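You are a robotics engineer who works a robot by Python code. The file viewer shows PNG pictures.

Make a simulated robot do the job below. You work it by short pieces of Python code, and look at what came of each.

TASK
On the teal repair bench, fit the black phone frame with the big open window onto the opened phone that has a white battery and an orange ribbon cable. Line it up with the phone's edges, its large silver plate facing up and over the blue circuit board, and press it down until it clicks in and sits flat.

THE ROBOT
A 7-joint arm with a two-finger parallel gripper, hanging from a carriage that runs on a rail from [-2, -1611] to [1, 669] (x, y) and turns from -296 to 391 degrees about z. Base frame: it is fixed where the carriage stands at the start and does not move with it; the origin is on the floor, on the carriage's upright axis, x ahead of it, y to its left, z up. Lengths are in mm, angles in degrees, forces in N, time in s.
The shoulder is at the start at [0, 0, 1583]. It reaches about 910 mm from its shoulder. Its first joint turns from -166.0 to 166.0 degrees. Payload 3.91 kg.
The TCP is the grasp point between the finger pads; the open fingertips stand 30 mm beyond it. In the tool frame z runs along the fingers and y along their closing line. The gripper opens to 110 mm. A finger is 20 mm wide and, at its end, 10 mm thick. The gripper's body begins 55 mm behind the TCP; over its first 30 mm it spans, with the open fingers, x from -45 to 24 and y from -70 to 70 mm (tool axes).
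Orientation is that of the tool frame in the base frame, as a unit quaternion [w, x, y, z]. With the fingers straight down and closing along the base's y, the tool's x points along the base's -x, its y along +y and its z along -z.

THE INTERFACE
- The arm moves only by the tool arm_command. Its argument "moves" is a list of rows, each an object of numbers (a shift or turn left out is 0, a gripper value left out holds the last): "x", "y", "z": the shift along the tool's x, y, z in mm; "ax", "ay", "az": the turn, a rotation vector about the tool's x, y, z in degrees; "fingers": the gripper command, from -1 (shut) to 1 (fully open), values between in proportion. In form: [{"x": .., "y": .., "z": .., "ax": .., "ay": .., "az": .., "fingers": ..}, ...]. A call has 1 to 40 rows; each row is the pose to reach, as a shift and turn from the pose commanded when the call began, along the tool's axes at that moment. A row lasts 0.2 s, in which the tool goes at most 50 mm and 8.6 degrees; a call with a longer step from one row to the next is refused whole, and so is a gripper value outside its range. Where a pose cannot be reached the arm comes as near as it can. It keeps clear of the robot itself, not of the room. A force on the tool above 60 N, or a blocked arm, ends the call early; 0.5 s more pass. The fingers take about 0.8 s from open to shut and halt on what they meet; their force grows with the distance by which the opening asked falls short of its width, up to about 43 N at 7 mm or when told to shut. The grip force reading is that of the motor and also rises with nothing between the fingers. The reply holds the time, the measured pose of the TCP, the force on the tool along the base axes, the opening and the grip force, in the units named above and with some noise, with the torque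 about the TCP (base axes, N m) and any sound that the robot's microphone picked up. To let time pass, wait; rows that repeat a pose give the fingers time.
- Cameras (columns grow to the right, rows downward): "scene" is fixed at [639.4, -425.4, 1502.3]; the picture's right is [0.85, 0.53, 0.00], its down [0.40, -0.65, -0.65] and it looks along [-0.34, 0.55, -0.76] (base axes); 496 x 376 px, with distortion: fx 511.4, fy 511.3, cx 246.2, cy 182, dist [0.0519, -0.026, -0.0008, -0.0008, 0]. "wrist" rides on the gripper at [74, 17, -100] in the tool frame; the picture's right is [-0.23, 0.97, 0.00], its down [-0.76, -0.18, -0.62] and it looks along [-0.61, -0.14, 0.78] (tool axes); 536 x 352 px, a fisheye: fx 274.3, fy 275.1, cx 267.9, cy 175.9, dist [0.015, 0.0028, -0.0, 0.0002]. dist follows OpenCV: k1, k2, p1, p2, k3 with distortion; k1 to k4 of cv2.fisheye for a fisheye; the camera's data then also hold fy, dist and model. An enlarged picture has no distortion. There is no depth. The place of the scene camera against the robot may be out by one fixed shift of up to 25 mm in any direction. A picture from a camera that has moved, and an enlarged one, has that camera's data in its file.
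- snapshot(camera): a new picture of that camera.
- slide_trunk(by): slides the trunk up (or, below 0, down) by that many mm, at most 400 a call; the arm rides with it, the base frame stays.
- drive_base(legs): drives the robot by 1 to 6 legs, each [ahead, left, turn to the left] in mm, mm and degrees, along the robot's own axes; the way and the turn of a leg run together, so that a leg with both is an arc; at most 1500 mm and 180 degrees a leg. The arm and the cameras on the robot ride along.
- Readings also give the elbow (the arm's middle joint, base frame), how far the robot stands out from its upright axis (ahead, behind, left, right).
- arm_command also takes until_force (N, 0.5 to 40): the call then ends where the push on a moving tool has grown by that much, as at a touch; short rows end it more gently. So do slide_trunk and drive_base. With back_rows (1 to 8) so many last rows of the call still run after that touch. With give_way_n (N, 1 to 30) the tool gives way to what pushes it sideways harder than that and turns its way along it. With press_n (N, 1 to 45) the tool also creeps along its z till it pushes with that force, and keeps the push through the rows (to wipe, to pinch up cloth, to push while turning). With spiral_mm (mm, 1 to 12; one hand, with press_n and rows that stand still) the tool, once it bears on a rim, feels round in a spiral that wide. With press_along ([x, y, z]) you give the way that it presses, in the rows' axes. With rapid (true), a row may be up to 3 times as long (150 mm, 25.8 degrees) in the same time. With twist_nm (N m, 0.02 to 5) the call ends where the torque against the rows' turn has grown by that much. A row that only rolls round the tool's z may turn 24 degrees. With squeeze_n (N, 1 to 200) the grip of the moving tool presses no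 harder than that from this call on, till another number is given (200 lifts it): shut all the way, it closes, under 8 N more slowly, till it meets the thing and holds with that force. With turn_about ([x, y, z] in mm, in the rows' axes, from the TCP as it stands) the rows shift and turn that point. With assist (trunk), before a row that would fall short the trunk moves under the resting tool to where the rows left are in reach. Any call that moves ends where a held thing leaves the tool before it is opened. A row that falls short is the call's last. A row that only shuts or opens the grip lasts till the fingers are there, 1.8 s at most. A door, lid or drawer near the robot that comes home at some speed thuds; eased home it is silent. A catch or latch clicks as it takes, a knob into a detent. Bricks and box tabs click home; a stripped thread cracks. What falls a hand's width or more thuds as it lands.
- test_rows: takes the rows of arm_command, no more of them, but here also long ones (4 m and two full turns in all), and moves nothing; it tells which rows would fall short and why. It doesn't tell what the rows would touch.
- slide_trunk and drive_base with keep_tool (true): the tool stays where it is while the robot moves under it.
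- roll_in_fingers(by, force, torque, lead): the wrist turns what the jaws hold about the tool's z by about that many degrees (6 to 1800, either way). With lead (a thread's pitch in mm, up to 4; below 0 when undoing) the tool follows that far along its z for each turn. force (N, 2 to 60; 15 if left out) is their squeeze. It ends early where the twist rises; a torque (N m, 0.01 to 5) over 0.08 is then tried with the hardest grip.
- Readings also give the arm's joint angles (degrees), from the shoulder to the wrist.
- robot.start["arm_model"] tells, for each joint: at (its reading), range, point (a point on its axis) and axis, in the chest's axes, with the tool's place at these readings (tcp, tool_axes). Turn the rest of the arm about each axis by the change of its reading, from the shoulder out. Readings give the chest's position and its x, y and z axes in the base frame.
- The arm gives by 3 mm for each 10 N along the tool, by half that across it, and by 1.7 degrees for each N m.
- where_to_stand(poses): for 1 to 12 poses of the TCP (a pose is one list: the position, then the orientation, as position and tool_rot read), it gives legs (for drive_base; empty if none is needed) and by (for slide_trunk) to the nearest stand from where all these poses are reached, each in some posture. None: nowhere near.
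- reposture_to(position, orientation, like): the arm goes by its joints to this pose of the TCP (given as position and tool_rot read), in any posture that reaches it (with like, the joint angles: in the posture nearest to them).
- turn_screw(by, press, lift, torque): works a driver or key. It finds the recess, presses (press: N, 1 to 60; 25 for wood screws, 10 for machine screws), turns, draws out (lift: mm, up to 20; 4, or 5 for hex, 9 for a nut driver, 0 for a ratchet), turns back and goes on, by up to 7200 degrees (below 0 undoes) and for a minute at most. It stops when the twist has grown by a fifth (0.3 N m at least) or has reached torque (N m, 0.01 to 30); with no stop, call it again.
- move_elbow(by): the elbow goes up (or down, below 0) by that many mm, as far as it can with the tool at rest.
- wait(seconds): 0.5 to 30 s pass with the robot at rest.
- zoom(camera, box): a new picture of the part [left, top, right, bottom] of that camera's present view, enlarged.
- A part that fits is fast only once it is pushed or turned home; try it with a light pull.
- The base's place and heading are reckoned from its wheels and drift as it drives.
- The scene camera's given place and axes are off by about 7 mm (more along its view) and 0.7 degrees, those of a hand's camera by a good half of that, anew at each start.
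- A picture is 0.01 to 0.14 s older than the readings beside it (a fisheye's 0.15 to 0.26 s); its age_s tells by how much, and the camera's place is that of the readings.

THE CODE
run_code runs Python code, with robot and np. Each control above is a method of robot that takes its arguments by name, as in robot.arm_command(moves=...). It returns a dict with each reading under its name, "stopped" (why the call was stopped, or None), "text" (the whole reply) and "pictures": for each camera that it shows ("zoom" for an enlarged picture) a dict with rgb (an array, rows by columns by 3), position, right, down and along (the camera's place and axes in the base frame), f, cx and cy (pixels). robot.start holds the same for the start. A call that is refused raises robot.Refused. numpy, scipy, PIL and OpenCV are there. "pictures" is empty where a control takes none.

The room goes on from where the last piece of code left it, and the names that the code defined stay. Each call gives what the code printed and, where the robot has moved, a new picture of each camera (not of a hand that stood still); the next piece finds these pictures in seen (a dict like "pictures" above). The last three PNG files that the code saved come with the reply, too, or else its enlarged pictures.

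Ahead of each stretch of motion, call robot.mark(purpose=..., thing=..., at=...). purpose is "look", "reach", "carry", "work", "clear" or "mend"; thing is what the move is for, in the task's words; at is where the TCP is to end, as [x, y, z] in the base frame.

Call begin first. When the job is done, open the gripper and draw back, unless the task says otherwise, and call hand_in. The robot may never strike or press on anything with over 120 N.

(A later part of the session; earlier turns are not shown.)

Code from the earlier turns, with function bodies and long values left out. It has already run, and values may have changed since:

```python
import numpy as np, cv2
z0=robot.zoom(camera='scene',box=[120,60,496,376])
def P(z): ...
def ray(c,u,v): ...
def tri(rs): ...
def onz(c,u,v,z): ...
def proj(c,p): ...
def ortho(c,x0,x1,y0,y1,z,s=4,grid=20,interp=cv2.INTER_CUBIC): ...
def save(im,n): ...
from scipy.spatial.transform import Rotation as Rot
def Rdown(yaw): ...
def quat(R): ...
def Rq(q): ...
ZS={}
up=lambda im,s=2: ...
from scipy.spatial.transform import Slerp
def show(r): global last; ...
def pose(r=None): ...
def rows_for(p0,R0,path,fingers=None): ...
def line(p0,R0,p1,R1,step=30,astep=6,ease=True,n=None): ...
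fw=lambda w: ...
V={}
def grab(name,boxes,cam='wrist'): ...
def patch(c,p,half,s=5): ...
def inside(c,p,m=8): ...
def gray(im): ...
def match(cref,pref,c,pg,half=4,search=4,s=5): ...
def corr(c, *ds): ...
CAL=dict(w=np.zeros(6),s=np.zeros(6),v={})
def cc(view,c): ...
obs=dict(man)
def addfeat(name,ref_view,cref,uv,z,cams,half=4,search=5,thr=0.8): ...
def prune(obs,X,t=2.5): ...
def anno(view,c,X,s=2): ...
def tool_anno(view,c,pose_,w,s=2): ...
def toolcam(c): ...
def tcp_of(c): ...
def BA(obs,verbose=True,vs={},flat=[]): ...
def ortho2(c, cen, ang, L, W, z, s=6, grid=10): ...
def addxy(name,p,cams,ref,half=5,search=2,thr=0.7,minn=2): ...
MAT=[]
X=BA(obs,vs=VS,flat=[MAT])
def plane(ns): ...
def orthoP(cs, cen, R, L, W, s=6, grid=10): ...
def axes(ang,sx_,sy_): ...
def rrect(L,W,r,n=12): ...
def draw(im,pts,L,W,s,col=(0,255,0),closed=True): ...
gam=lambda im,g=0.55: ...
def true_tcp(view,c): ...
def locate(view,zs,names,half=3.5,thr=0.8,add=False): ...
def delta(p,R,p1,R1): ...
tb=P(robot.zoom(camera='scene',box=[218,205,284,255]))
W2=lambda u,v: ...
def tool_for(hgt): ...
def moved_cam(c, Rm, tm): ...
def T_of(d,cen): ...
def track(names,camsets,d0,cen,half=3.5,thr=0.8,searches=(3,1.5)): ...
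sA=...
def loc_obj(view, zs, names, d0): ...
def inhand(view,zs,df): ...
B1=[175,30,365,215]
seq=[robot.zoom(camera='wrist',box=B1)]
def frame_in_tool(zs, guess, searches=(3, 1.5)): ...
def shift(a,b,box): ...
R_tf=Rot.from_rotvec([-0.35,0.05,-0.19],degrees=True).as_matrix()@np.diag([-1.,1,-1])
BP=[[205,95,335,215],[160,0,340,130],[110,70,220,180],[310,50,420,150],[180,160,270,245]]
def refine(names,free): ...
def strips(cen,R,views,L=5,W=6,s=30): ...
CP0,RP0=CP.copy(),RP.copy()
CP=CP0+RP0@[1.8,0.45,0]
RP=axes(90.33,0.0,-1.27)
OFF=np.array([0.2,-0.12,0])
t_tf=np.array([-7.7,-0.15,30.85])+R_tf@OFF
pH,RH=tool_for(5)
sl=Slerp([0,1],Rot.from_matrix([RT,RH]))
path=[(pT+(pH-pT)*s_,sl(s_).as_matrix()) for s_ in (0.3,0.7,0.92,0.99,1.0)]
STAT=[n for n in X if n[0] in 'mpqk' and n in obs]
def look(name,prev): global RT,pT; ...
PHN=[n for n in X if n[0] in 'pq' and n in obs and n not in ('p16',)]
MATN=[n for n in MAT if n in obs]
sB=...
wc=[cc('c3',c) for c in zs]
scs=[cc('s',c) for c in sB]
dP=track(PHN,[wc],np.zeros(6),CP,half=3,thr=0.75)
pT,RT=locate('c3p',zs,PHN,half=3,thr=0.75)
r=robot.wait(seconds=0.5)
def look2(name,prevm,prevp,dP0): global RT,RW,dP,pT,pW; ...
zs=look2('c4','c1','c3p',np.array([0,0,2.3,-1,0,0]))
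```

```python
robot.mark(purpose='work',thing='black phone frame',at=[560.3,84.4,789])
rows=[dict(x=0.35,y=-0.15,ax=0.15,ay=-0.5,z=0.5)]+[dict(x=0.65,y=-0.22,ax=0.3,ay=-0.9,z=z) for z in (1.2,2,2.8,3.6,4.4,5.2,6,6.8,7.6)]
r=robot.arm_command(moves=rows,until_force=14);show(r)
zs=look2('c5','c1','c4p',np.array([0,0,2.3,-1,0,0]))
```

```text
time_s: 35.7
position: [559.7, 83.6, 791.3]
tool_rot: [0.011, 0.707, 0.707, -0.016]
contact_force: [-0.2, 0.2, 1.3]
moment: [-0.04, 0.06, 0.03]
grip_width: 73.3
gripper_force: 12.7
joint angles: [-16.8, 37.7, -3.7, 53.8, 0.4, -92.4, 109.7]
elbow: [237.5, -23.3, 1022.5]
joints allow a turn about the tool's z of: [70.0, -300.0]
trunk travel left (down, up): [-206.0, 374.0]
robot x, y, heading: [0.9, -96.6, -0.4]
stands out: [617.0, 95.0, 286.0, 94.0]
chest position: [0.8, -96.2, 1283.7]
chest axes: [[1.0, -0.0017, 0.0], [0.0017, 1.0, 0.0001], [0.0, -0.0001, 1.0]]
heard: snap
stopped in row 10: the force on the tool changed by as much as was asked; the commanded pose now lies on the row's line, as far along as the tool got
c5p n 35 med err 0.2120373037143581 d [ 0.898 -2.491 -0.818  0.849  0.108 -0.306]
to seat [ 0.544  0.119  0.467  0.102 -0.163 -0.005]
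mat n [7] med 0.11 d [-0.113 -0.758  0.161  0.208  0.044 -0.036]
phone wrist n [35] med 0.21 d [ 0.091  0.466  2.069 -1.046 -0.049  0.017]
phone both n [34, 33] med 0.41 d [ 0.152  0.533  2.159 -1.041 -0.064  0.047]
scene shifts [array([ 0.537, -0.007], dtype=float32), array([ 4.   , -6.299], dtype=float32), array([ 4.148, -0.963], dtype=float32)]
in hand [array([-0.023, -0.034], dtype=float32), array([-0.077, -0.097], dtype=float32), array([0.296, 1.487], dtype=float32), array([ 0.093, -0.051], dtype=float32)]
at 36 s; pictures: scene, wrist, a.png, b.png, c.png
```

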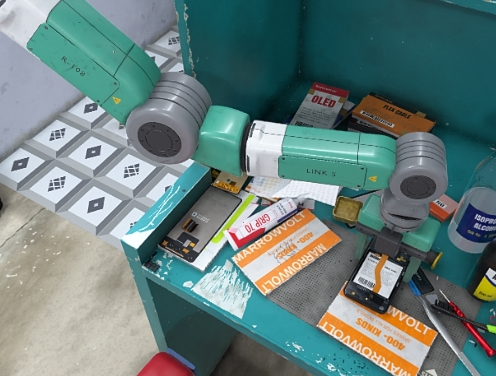

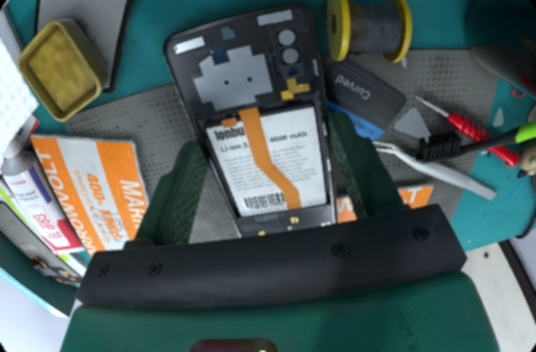

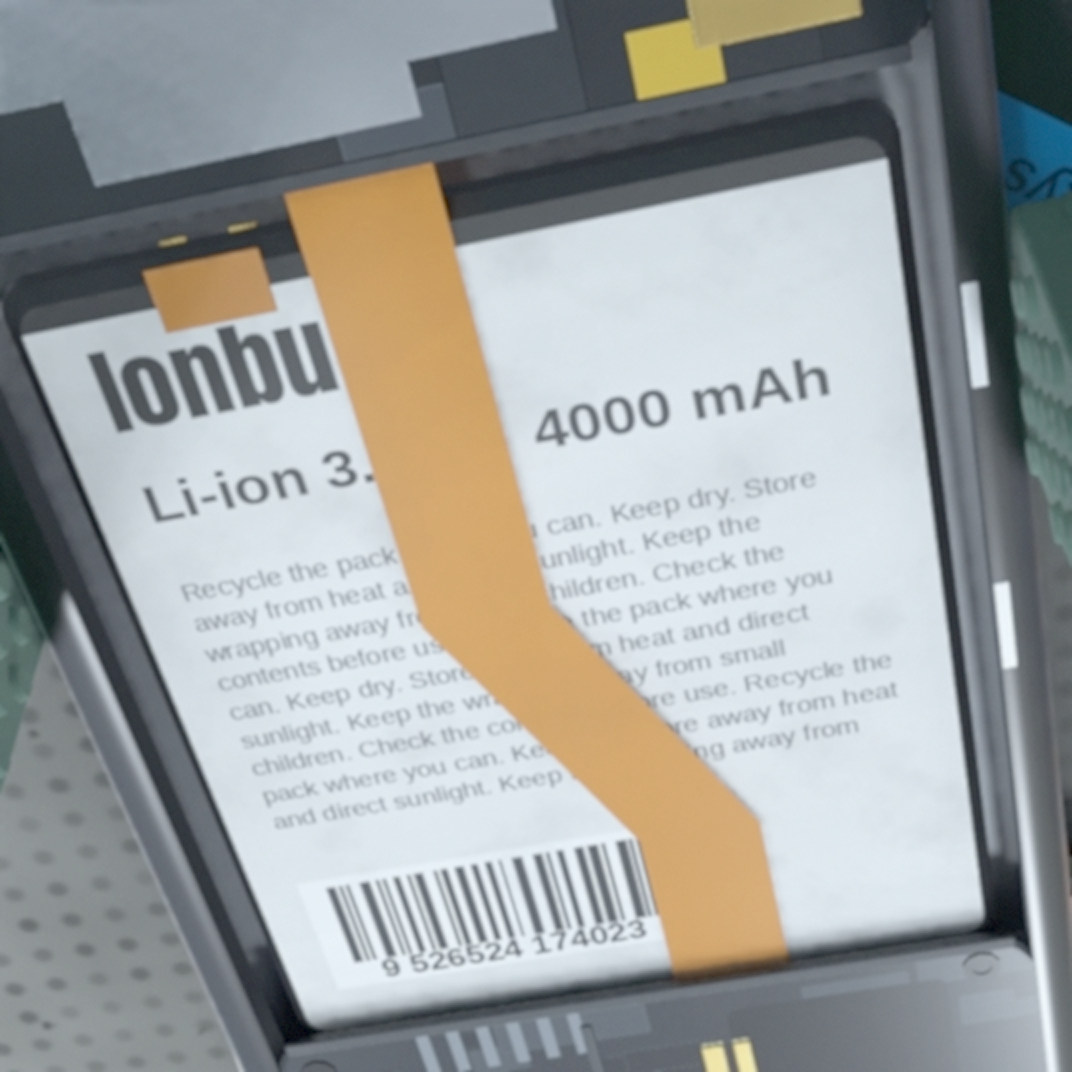

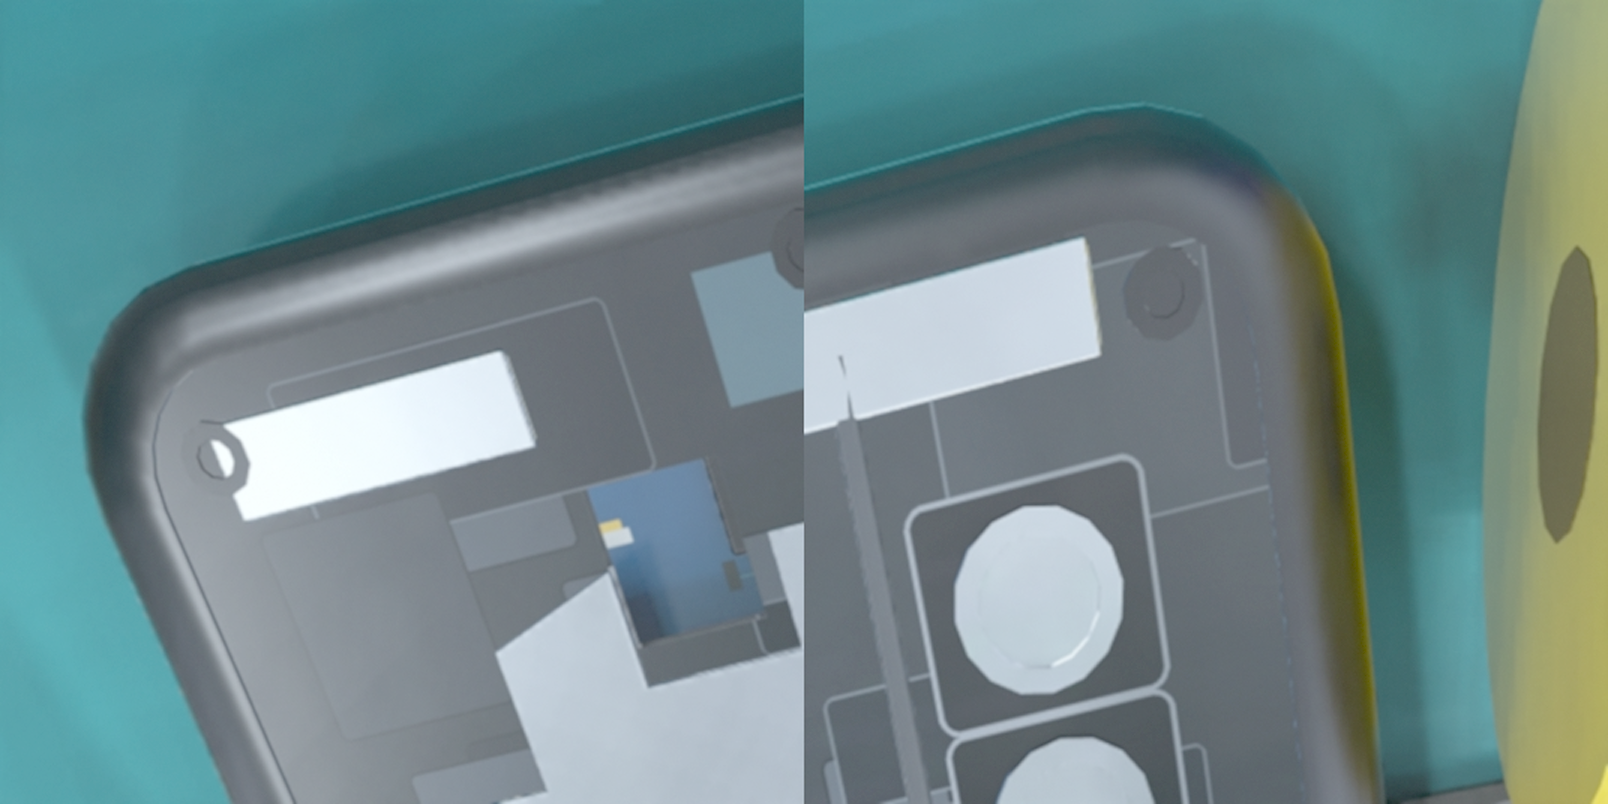

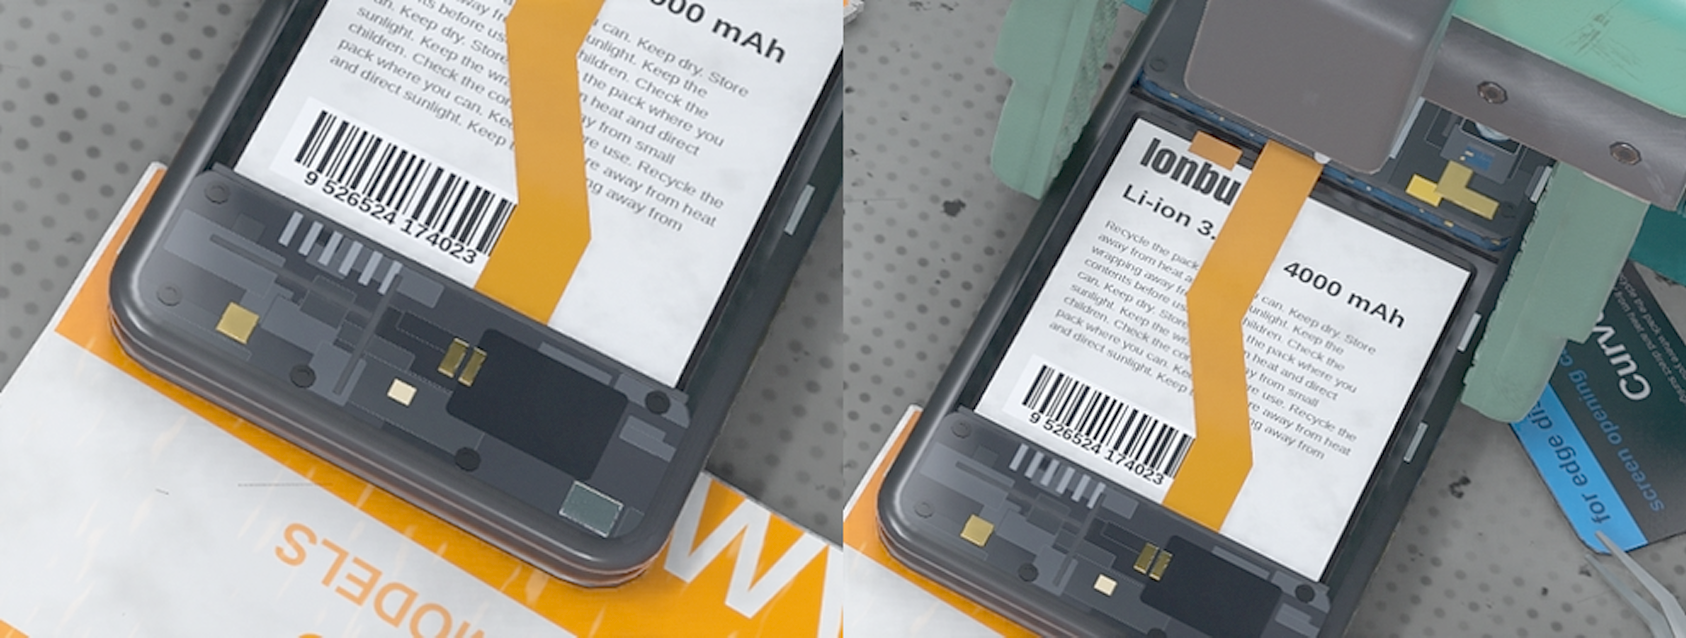

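```python
robot.mark(purpose='work',thing='black phone frame',at=[559.7,83.7,795])
r=robot.arm_command(moves=[dict(z=-1),dict(z=-2.4),dict(z=-3.4),dict(z=-3.9),dict(z=-4)],until_force=5);show(r)
zs=look2('c6','c1','c5p',np.array([0,0.5,5,-1,0,0]))
print('battery in wrist picture',[shift(V['c5']['z'][0]['rgb'],zs[0]['rgb'],bx) for bx in ((40,160,180,265),(260,175,420,230),(155,415,330,490),(280,235,450,380))])
```

```text
time_s: 37.1
position: [560.3, 85.1, 794.2]
tool_rot: [0.011, 0.708, 0.706, -0.014]
contact_force: [-0.9, 0.1, -1.7]
moment: [0.05, 0.01, 0.01]
grip_width: 73.3
gripper_force: 12.3
joint angles: [-16.8, 37.4, -3.6, 54.8, 0.4, -93.0, 109.6]
elbow: [235.4, -25.1, 1023.8]
joints allow a turn about the tool's z of: [70.0, -300.0]
trunk travel left (down, up): [-206.0, 374.0]
robot x, y, heading: [0.9, -96.6, -0.4]
stands out: [616.0, 95.0, 286.0, 94.0]
chest position: [0.7, -96.3, 1283.9]
chest axes: [[1.0, -0.0017, -0.0001], [0.0017, 1.0, 0.0], [0.0001, 0.0, 1.0]]
c6p n 2 med err 3.204531127541185 d [ 0.594 -3.003  0.251  0.194  0.024  0.052]
to seat [ 3.661  1.41   4.092  0.198  0.552 -0.211]
mat n [5] med 0.32 d [0.35  2.096 2.149 0.135 0.009 0.099]
phone wrist n [7] med 1.55 d [  1.349  -4.443  -5.622 -11.486   2.819  -2.576]
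phone both n [9, 33] med 0.21 d [-0.208 -0.442  5.898 -1.263 -0.151  0.131]
scene shifts [array([ 0.596, -0.014], dtype=float32), array([ 0.021, -4.153], dtype=float32), array([ 3.867, -0.182], dtype=float32)]
in hand [array([-0.002, -0.011], dtype=float32), array([-0.109, -0.089], dtype=float32), array([0.327, 1.516], dtype=float32), array([ 0.085, -0.052], dtype=float32)]
battery in wrist picture [array([-0.007, -0.009], dtype=float32), array([-0.002,  0.003], dtype=float32), array([-0.003, -0.024], dtype=float32), array([-0.013,  0.012], dtype=float32)]
at 37 s; pictures: scene, wrist, a.png, b.png, c.png
```

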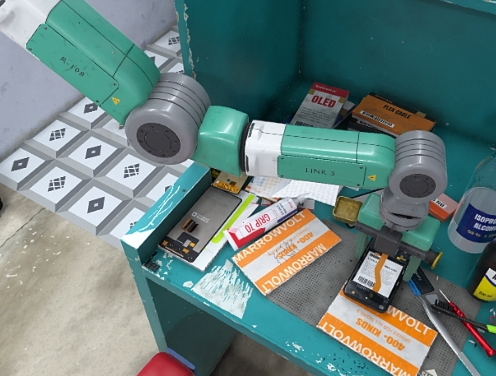

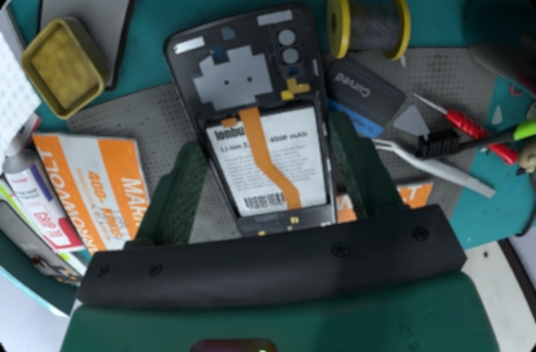

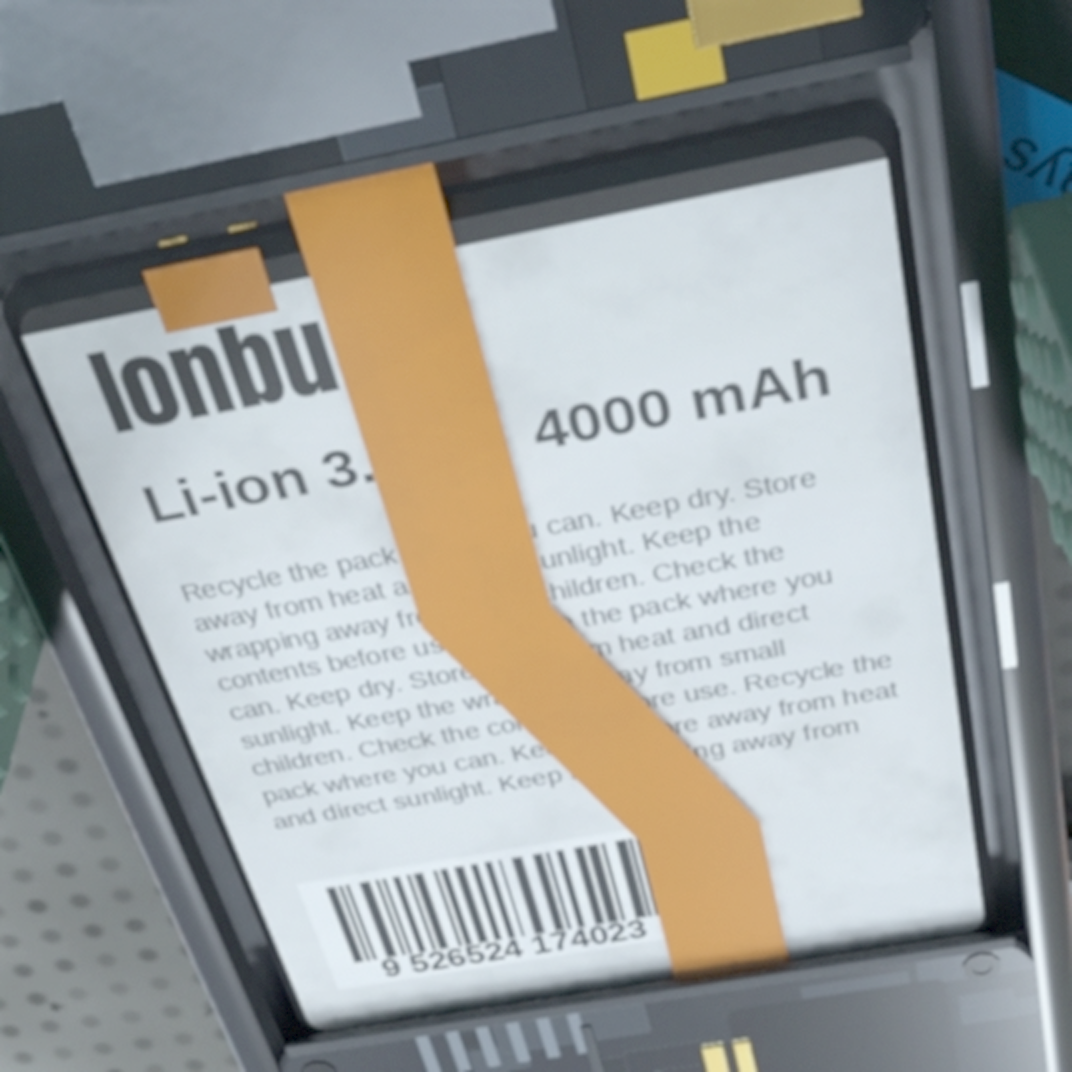

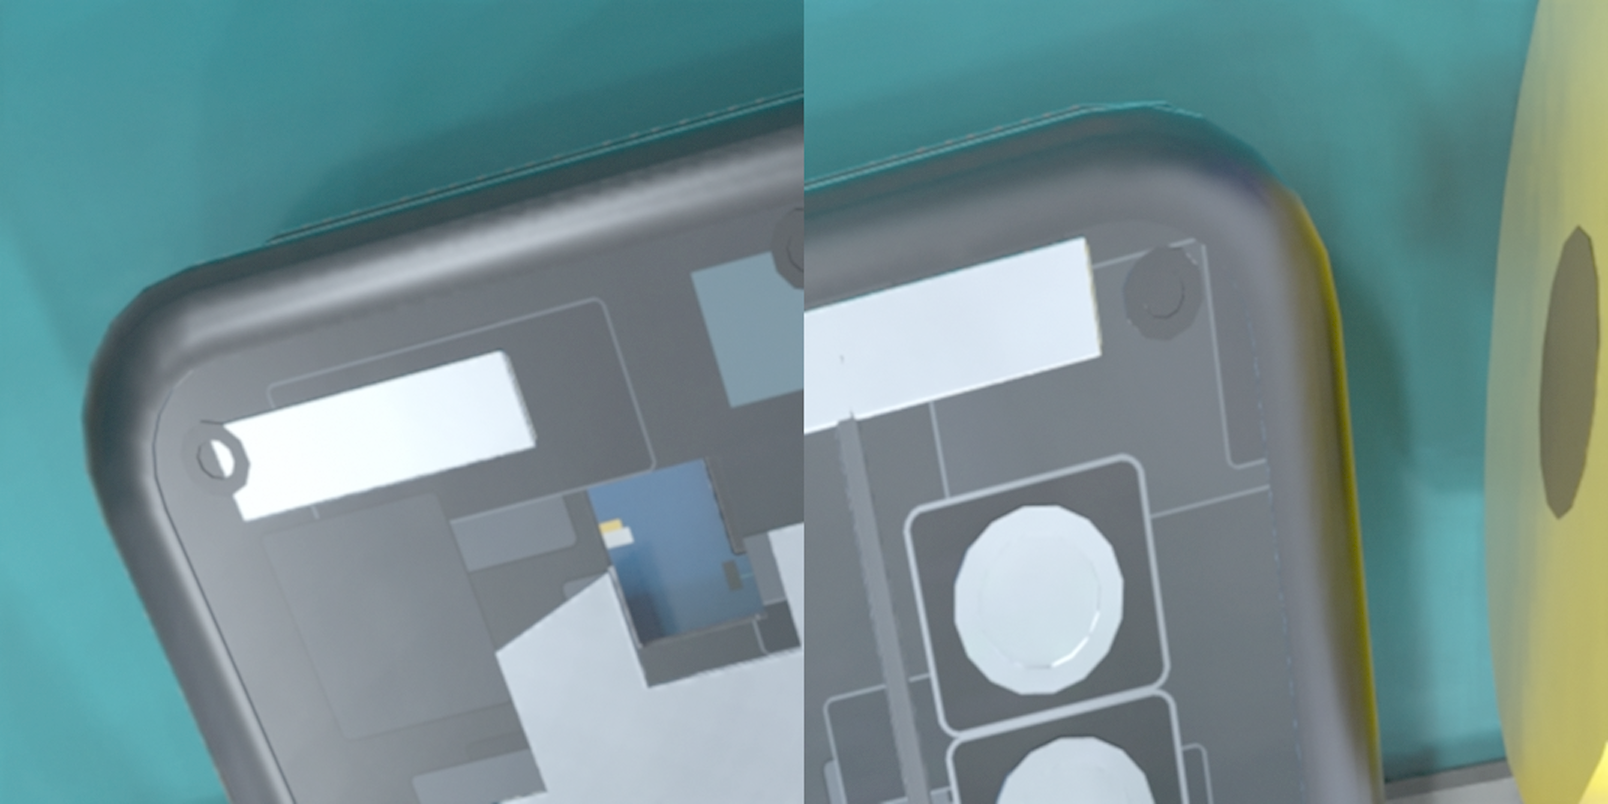

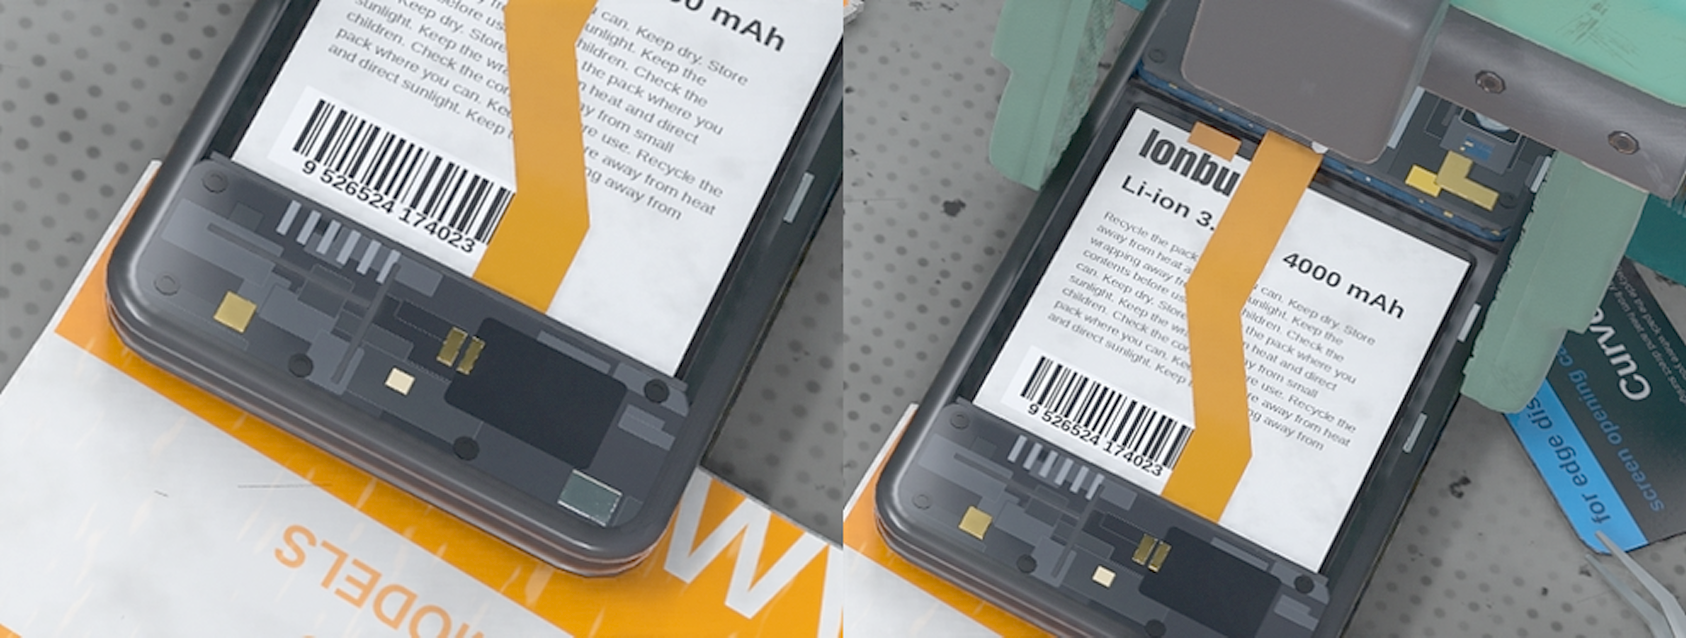

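```python
robot.mark(purpose='work',thing='black phone frame',at=[559.7,83.6,791])
r=robot.arm_command(moves=[dict(z=z) for z in (1.3,2.6,3.8,5,6.2,7.4,8.6,9.8,11,12)],until_force=19);show(r)
zs=grab('c7',BP+[[160,15,230,75],[265,0,335,50]])
print('battery in wrist picture',[shift(V['c5']['z'][0]['rgb'],zs[0]['rgb'],bx) for bx in ((40,160,180,265),(260,175,420,230),(155,415,330,490),(280,235,450,380))])
z=P(robot.zoom(camera='wrist',box=B1))
print('frame in hand',[shift(V['c5']['B1']['rgb'],z['rgb'],bx) for bx in ((135,160,240,205),(280,20,355,135),(225,512,345,535),(5,40,100,92))])
sB=[P(robot.zoom(camera='scene',box=b)) for b in ([335,268,401,318],[340,240,425,304])]
save(gam(up(np.hstack([zs[5]['rgb'],zs[6]['rgb']]),1.5),0.55),'b.png')
save(gam(up(np.hstack([c['rgb'] for c in sB[:2]]),1.7),0.6),'c.png')
```

```text
time_s: 39.4
position: [561.1, 85.0, 790.1]
tool_rot: [0.011, 0.708, 0.706, -0.015]
contact_force: [-4.6, -0.7, 16.0]
moment: [-0.1, 0.24, -0.04]
grip_width: 73.3
gripper_force: 12.5
joint angles: [-16.9, 38.0, -3.6, 53.0, 0.4, -92.1, 109.7]
elbow: [237.0, -20.9, 1026.5]
joints allow a turn about the tool's z of: [70.0, -300.0]
trunk travel left (down, up): [-206.0, 374.0]
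robot x, y, heading: [0.9, -96.6, -0.4]
stands out: [618.0, 95.0, 287.0, 94.0]
chest position: [1.1, -96.2, 1284.0]
chest axes: [[1.0, -0.0017, 0.0003], [0.0017, 1.0, 0.0001], [-0.0003, -0.0001, 1.0]]
battery in wrist picture [array([-0.875,  1.661], dtype=float32), array([-0.546,  2.115], dtype=float32), array([-0.687,  1.801], dtype=float32), array([-0.603,  2.175], dtype=float32)]
frame in hand [array([-0.519,  0.926], dtype=float32), array([-0.229,  1.123], dtype=float32), array([-0.423,  1.253], dtype=float32), array([-0.659,  0.661], dtype=float32)]
at 39 s; pictures: scene, wrist, b.png, c.png
```

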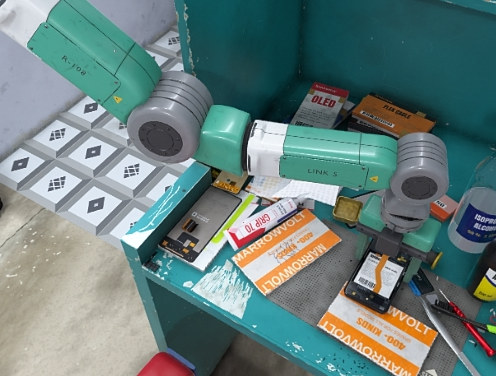

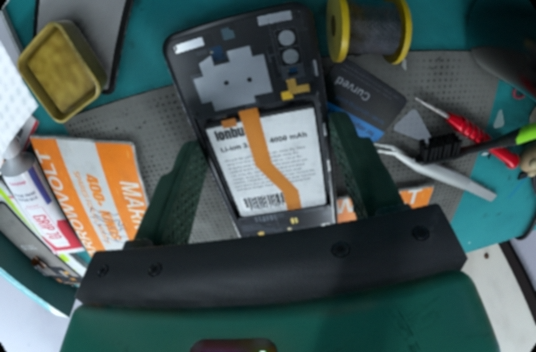

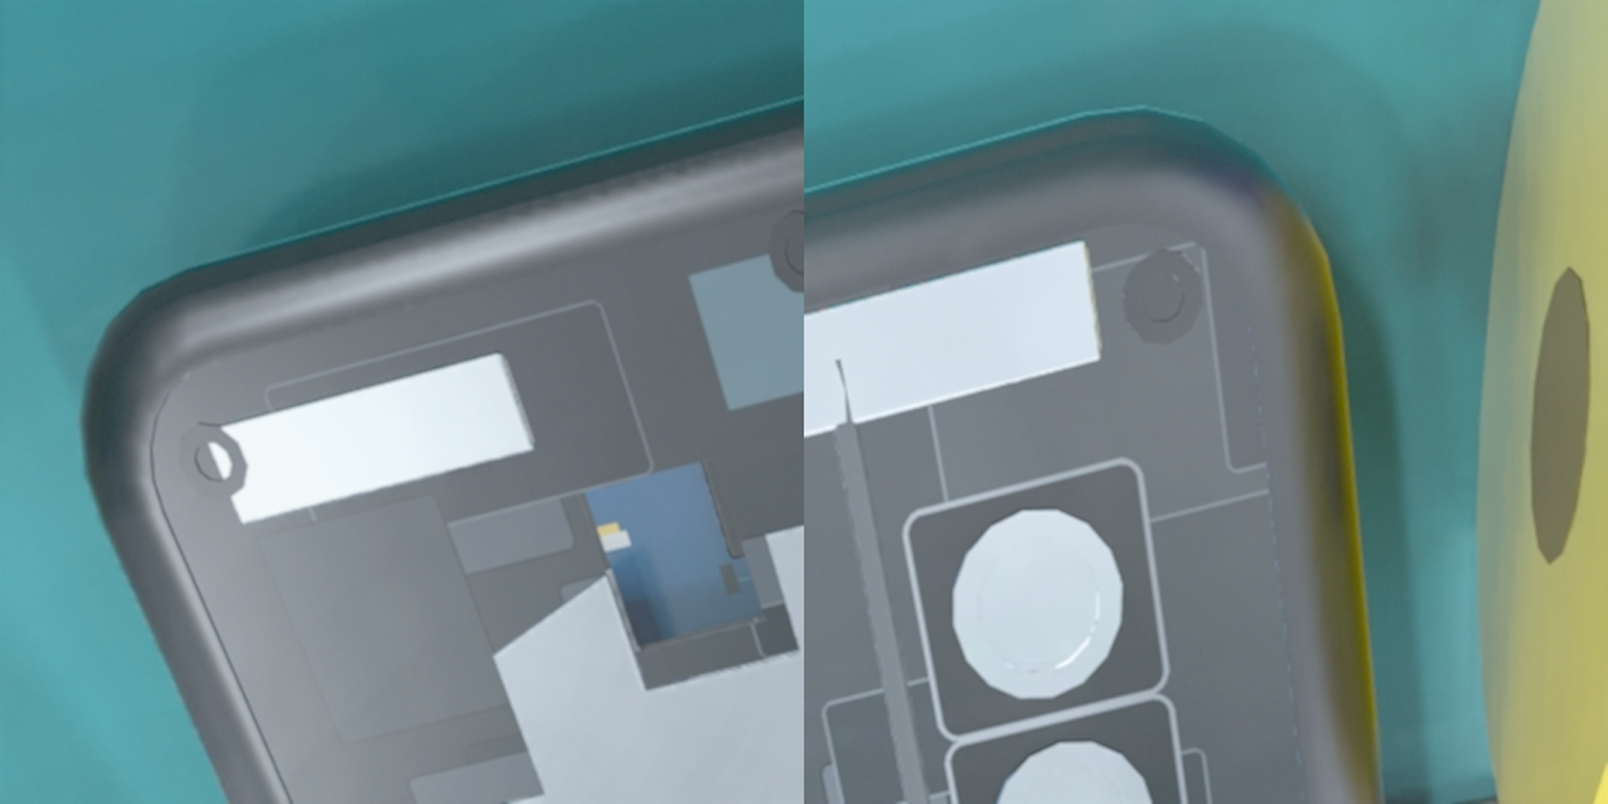

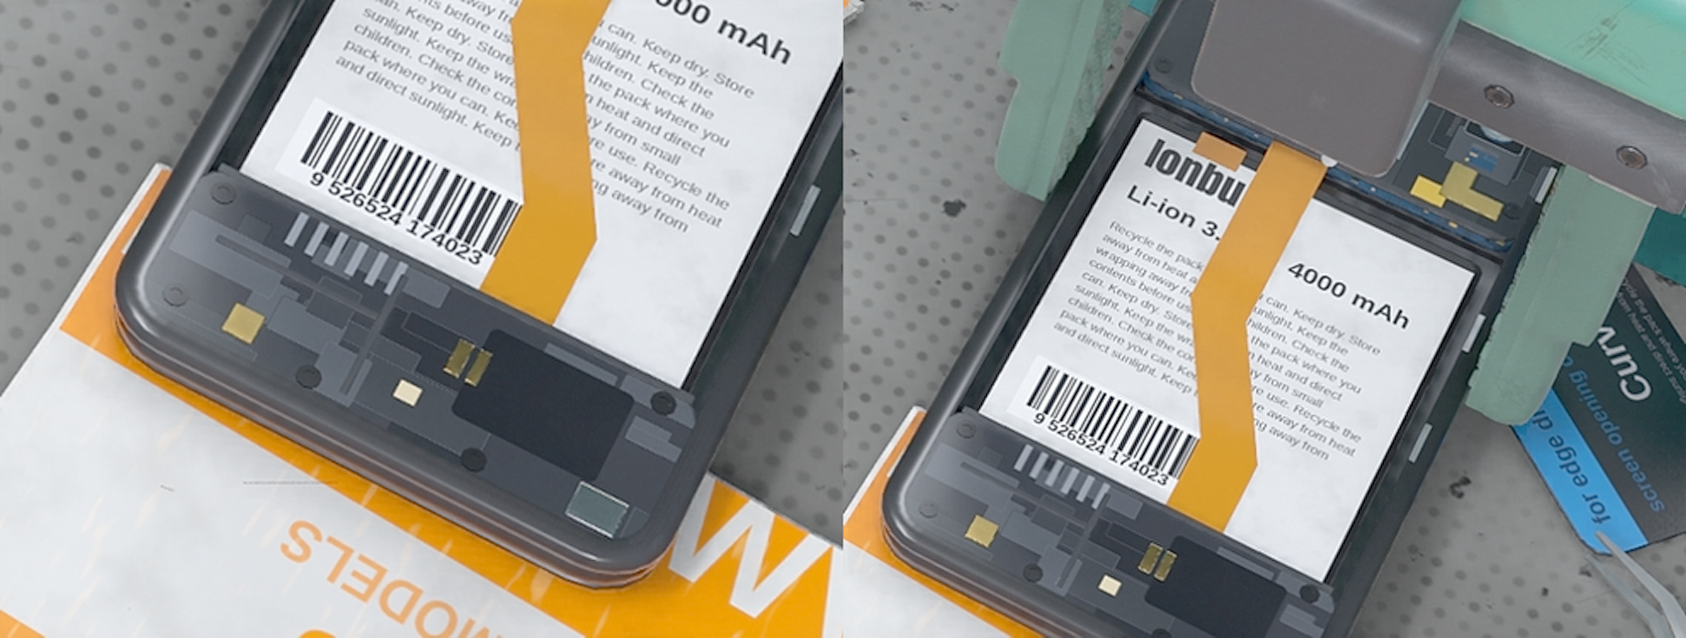

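```python
robot.mark(purpose='clear',thing='black phone frame',at=[485,55,850])
p0,R0=pose();pc=p0+R0[:,2]*6.5
upv=-R0[:,2]
path=[(pc+upv*3.5,R0),(pc+upv*6.5,R0),(pc+upv*7,R0),(pc+upv*7.5,R0),(pc+upv*9,R0),(pc+upv*17,R0),(pc+upv*32,R0)]
fing=[-1,-1]+[fw(92)]*5
pa=path[-1][0];pe=np.array([485,55,850.]);sl=Slerp([0,1],Rot.from_matrix([R0,Rdown(-15)]))
N=13
for i in range(1,N+1):
    t=i/N;s_=min(1,0.25*t+0.75*(3*t*t-2*t**3));p=pa+(pe-pa)*s_;p[2]=pa[2]+(pe[2]-pa[2])*(1-(1-t)**5)
    path.append((p,sl(s_).as_matrix()));fing.append(1.0 if i>1 else fw(92))
rows=rows_for(pc,R0,path,fing)
t=robot.test_rows(moves=rows)['text'];print(t)
if 'every row' in t:
    r=robot.arm_command(moves=rows);show(r)
    e1=P(robot.zoom(camera='scene',box=[325,225,440,318]));e2=P(robot.zoom(camera='scene',box=[120,60,496,376]))
    save(gam(up(e1['rgb']),0.7),'a.png');save(up(np.hstack([P(z0)['rgb'],e2['rgb']]),1.7),'b.png')
```

```text
every row is in reach
time_s: 44.1
position: [484.1, 52.8, 850.9]
tool_rot: [0.001, 0.128, 0.992, 0.0]
contact_force: [0.0, -0.6, -0.2]
moment: [0.0, -0.01, 0.0]
grip_width: 110.0
gripper_force: 0.0
joint angles: [-5.0, 23.2, -16.5, 88.1, 6.8, -110.1, 37.2]
elbow: [173.5, -72.6, 971.1]
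joints allow a turn about the tool's z of: [150.0, -250.0]
trunk travel left (down, up): [-206.0, 374.0]
robot x, y, heading: [0.9, -96.6, -0.4]
stands out: [534.0, 94.0, 221.0, 94.0]
chest position: [1.0, -96.3, 1283.9]
chest axes: [[1.0, -0.0017, 0.0002], [0.0017, 1.0, 0.0], [-0.0002, 0.0, 1.0]]
at 44 s; pictures: scene, wrist, a.png, b.png
```

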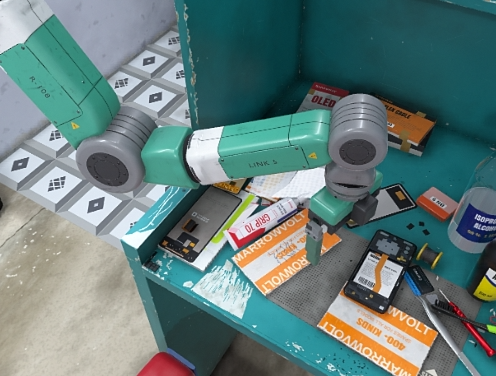

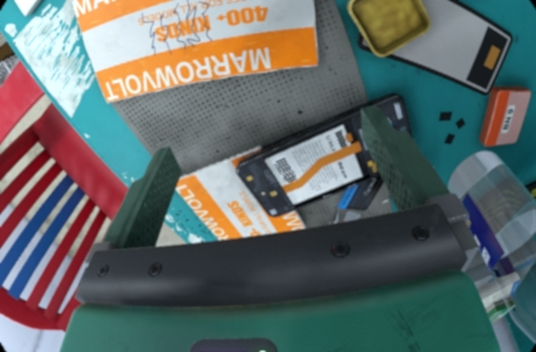

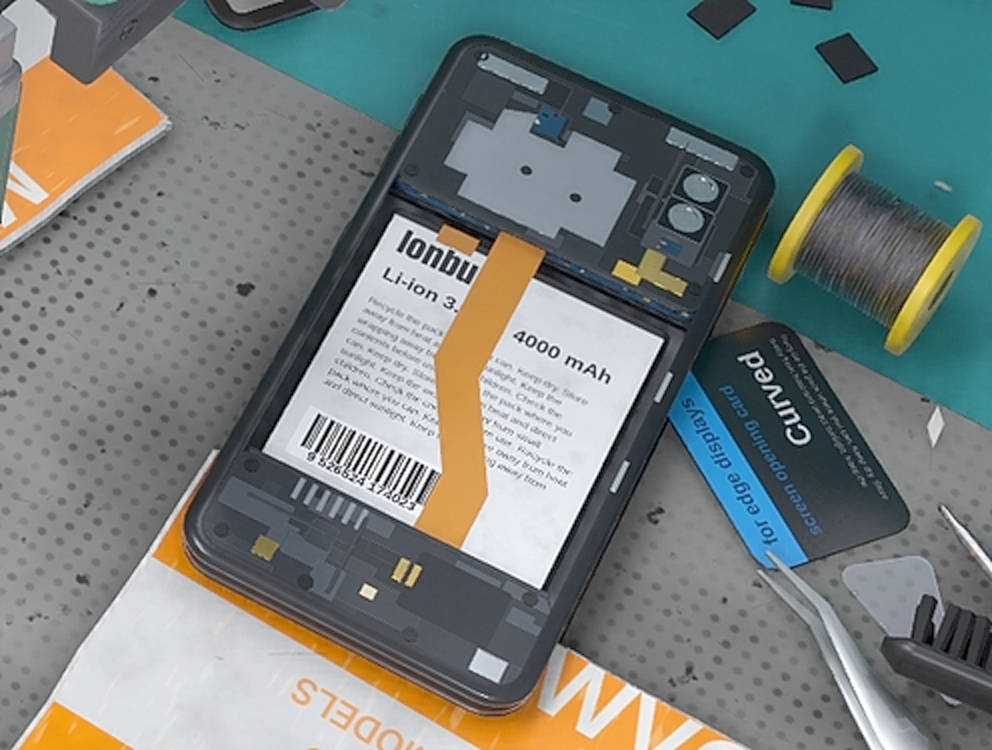

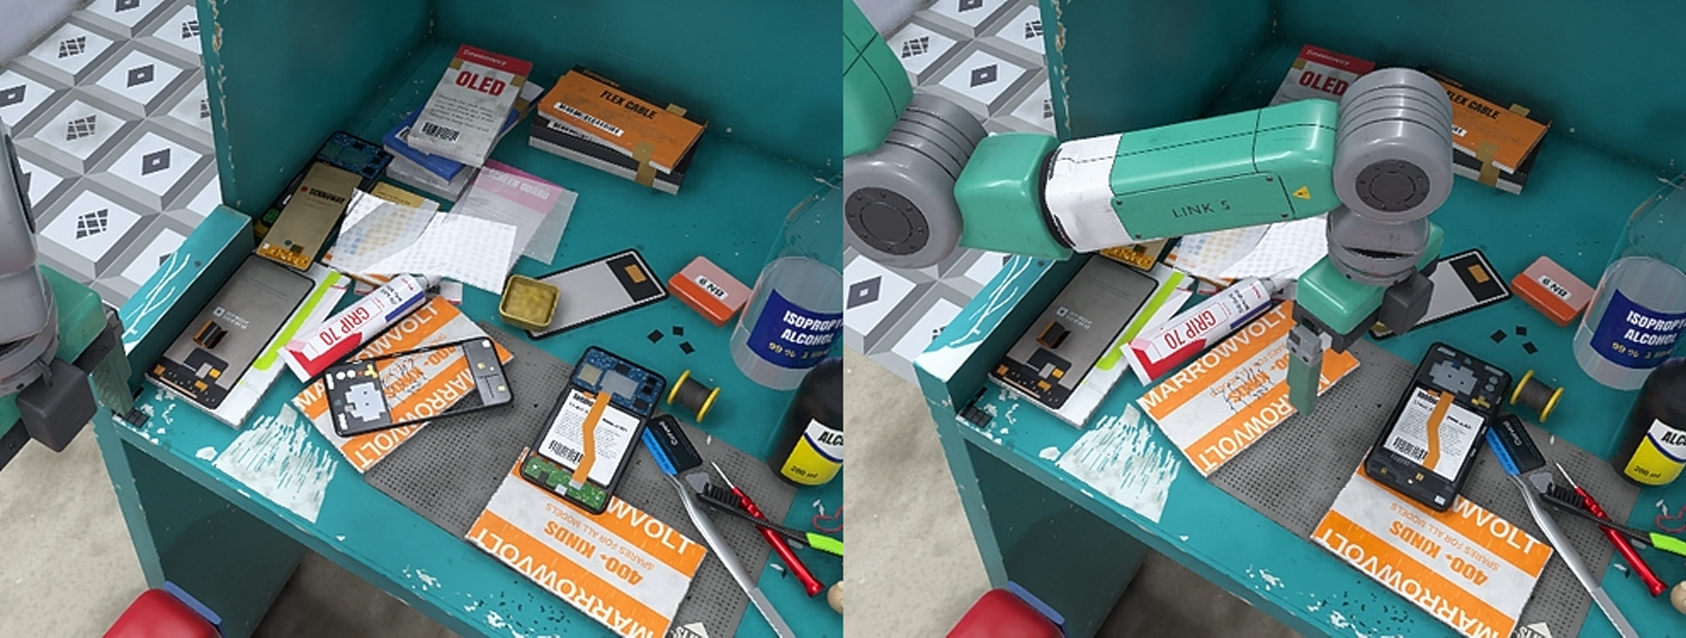

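```python
f1=P(robot.zoom(camera='wrist',box=[225,85,420,220]));f2=P(robot.zoom(camera='wrist',box=[228,130,300,190]));f3=P(robot.zoom(camera='wrist',box=[325,80,415,135]))
save(gam(up(f1['rgb']),0.55),'a.png');save(gam(up(np.hstack([f2['rgb'],f3['rgb']]),1.5),0.5),'b.png')
tb2=P(robot.zoom(camera='scene',box=[218,205,284,255]))
save(up(np.hstack([tb['rgb'],tb2['rgb']]),1.5),'c.png')
print([shift(tb['rgb'],tb2['rgb'],bx) for bx in ((20,170,110,240),(95,290,170,355),(190,120,290,215))])
```

```text
[array([ 0.135, -0.004], dtype=float32), array([0.28 , 0.194], dtype=float32), array([0.26 , 0.263], dtype=float32)]
at 44 s; pictures: a.png, b.png, c.png
```

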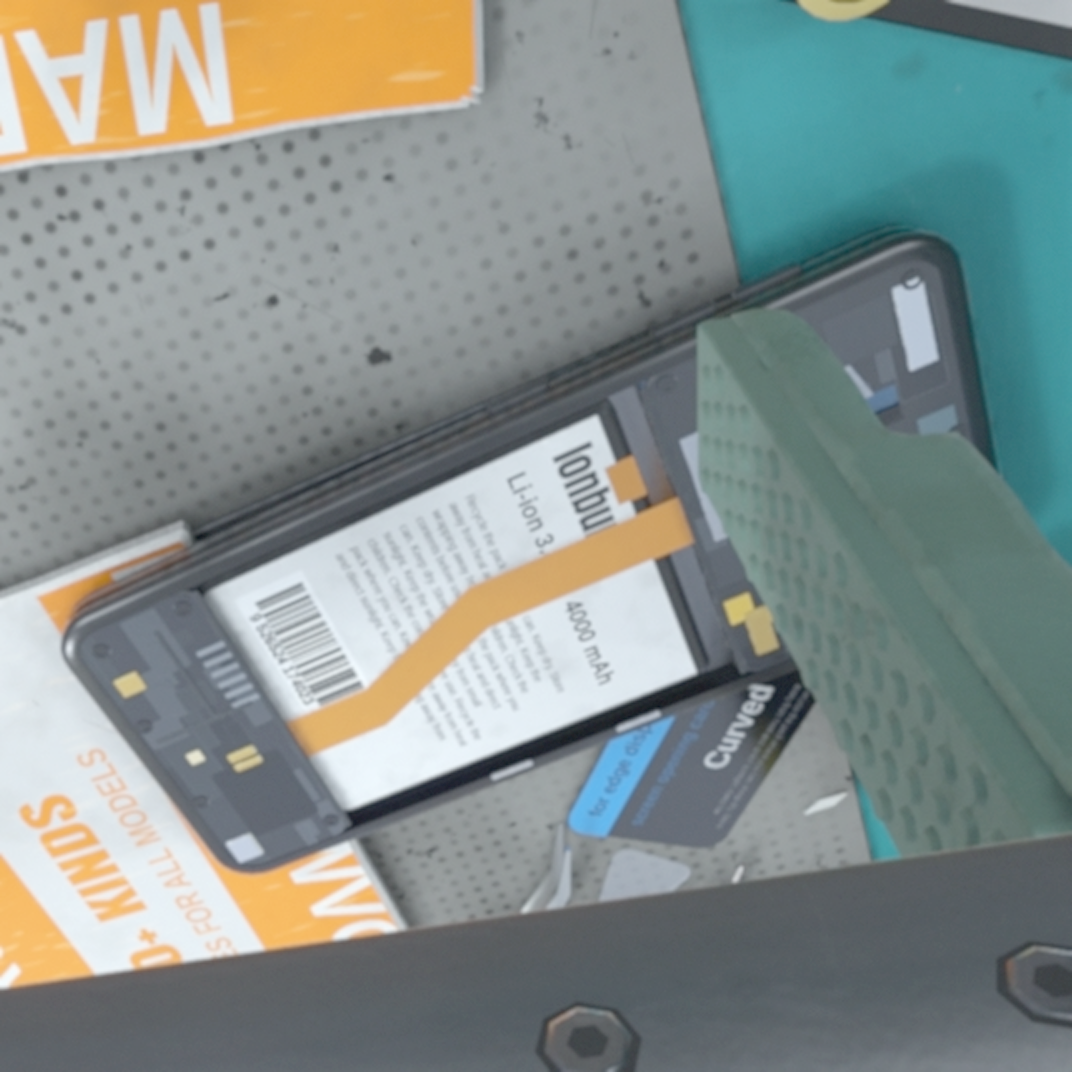

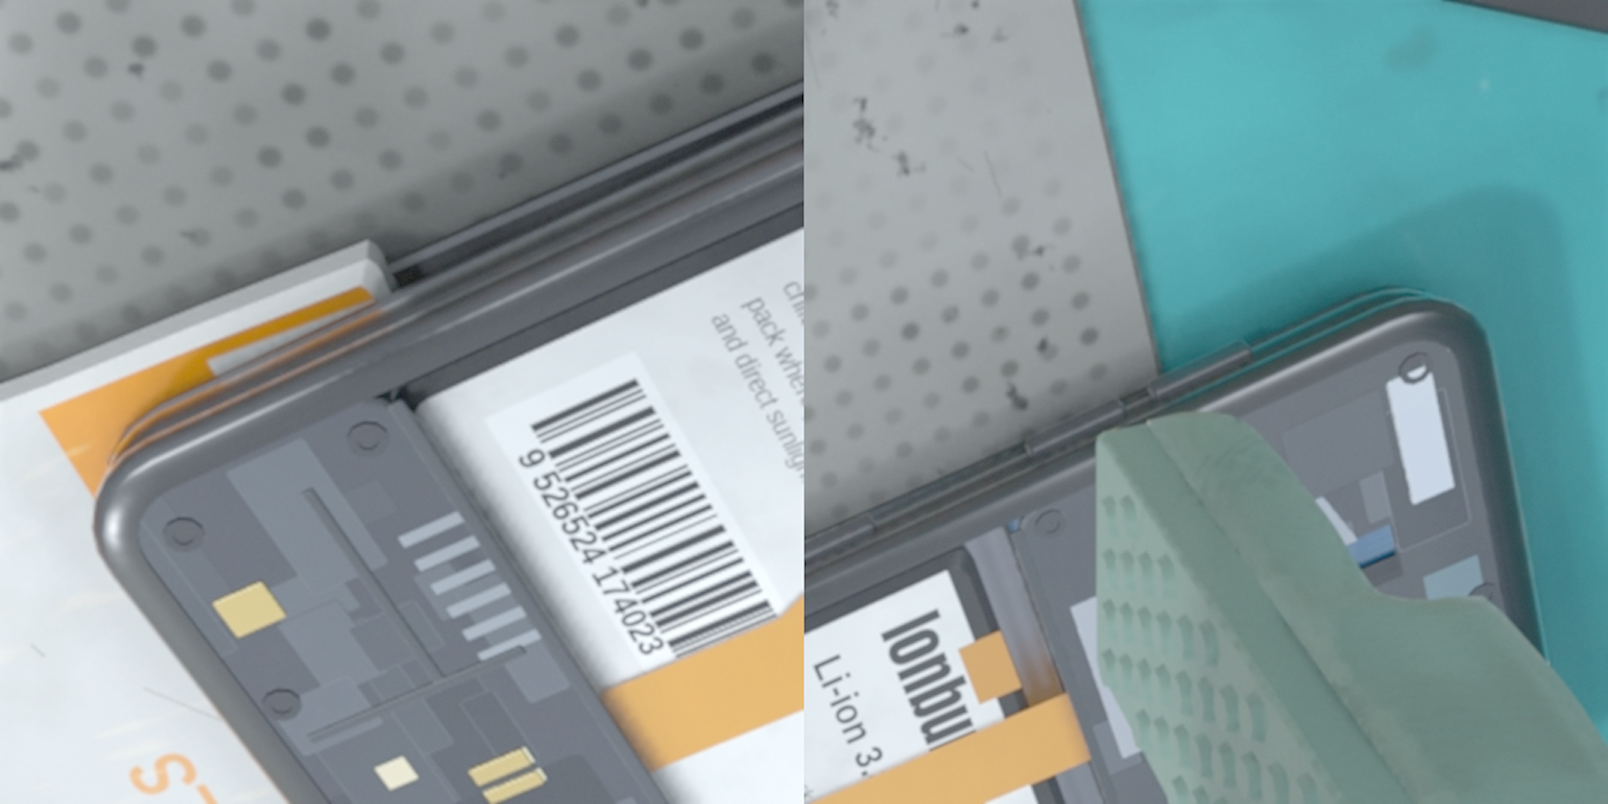

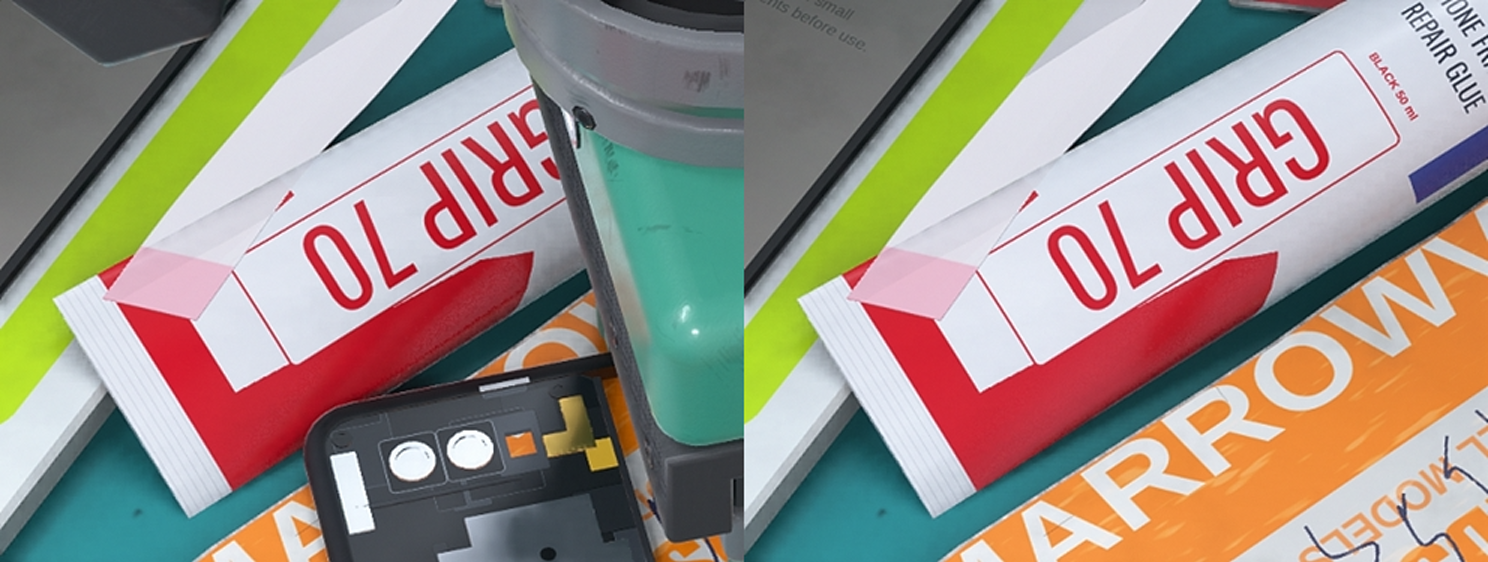

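Request:
hand_in()

```text
Handed in.
```

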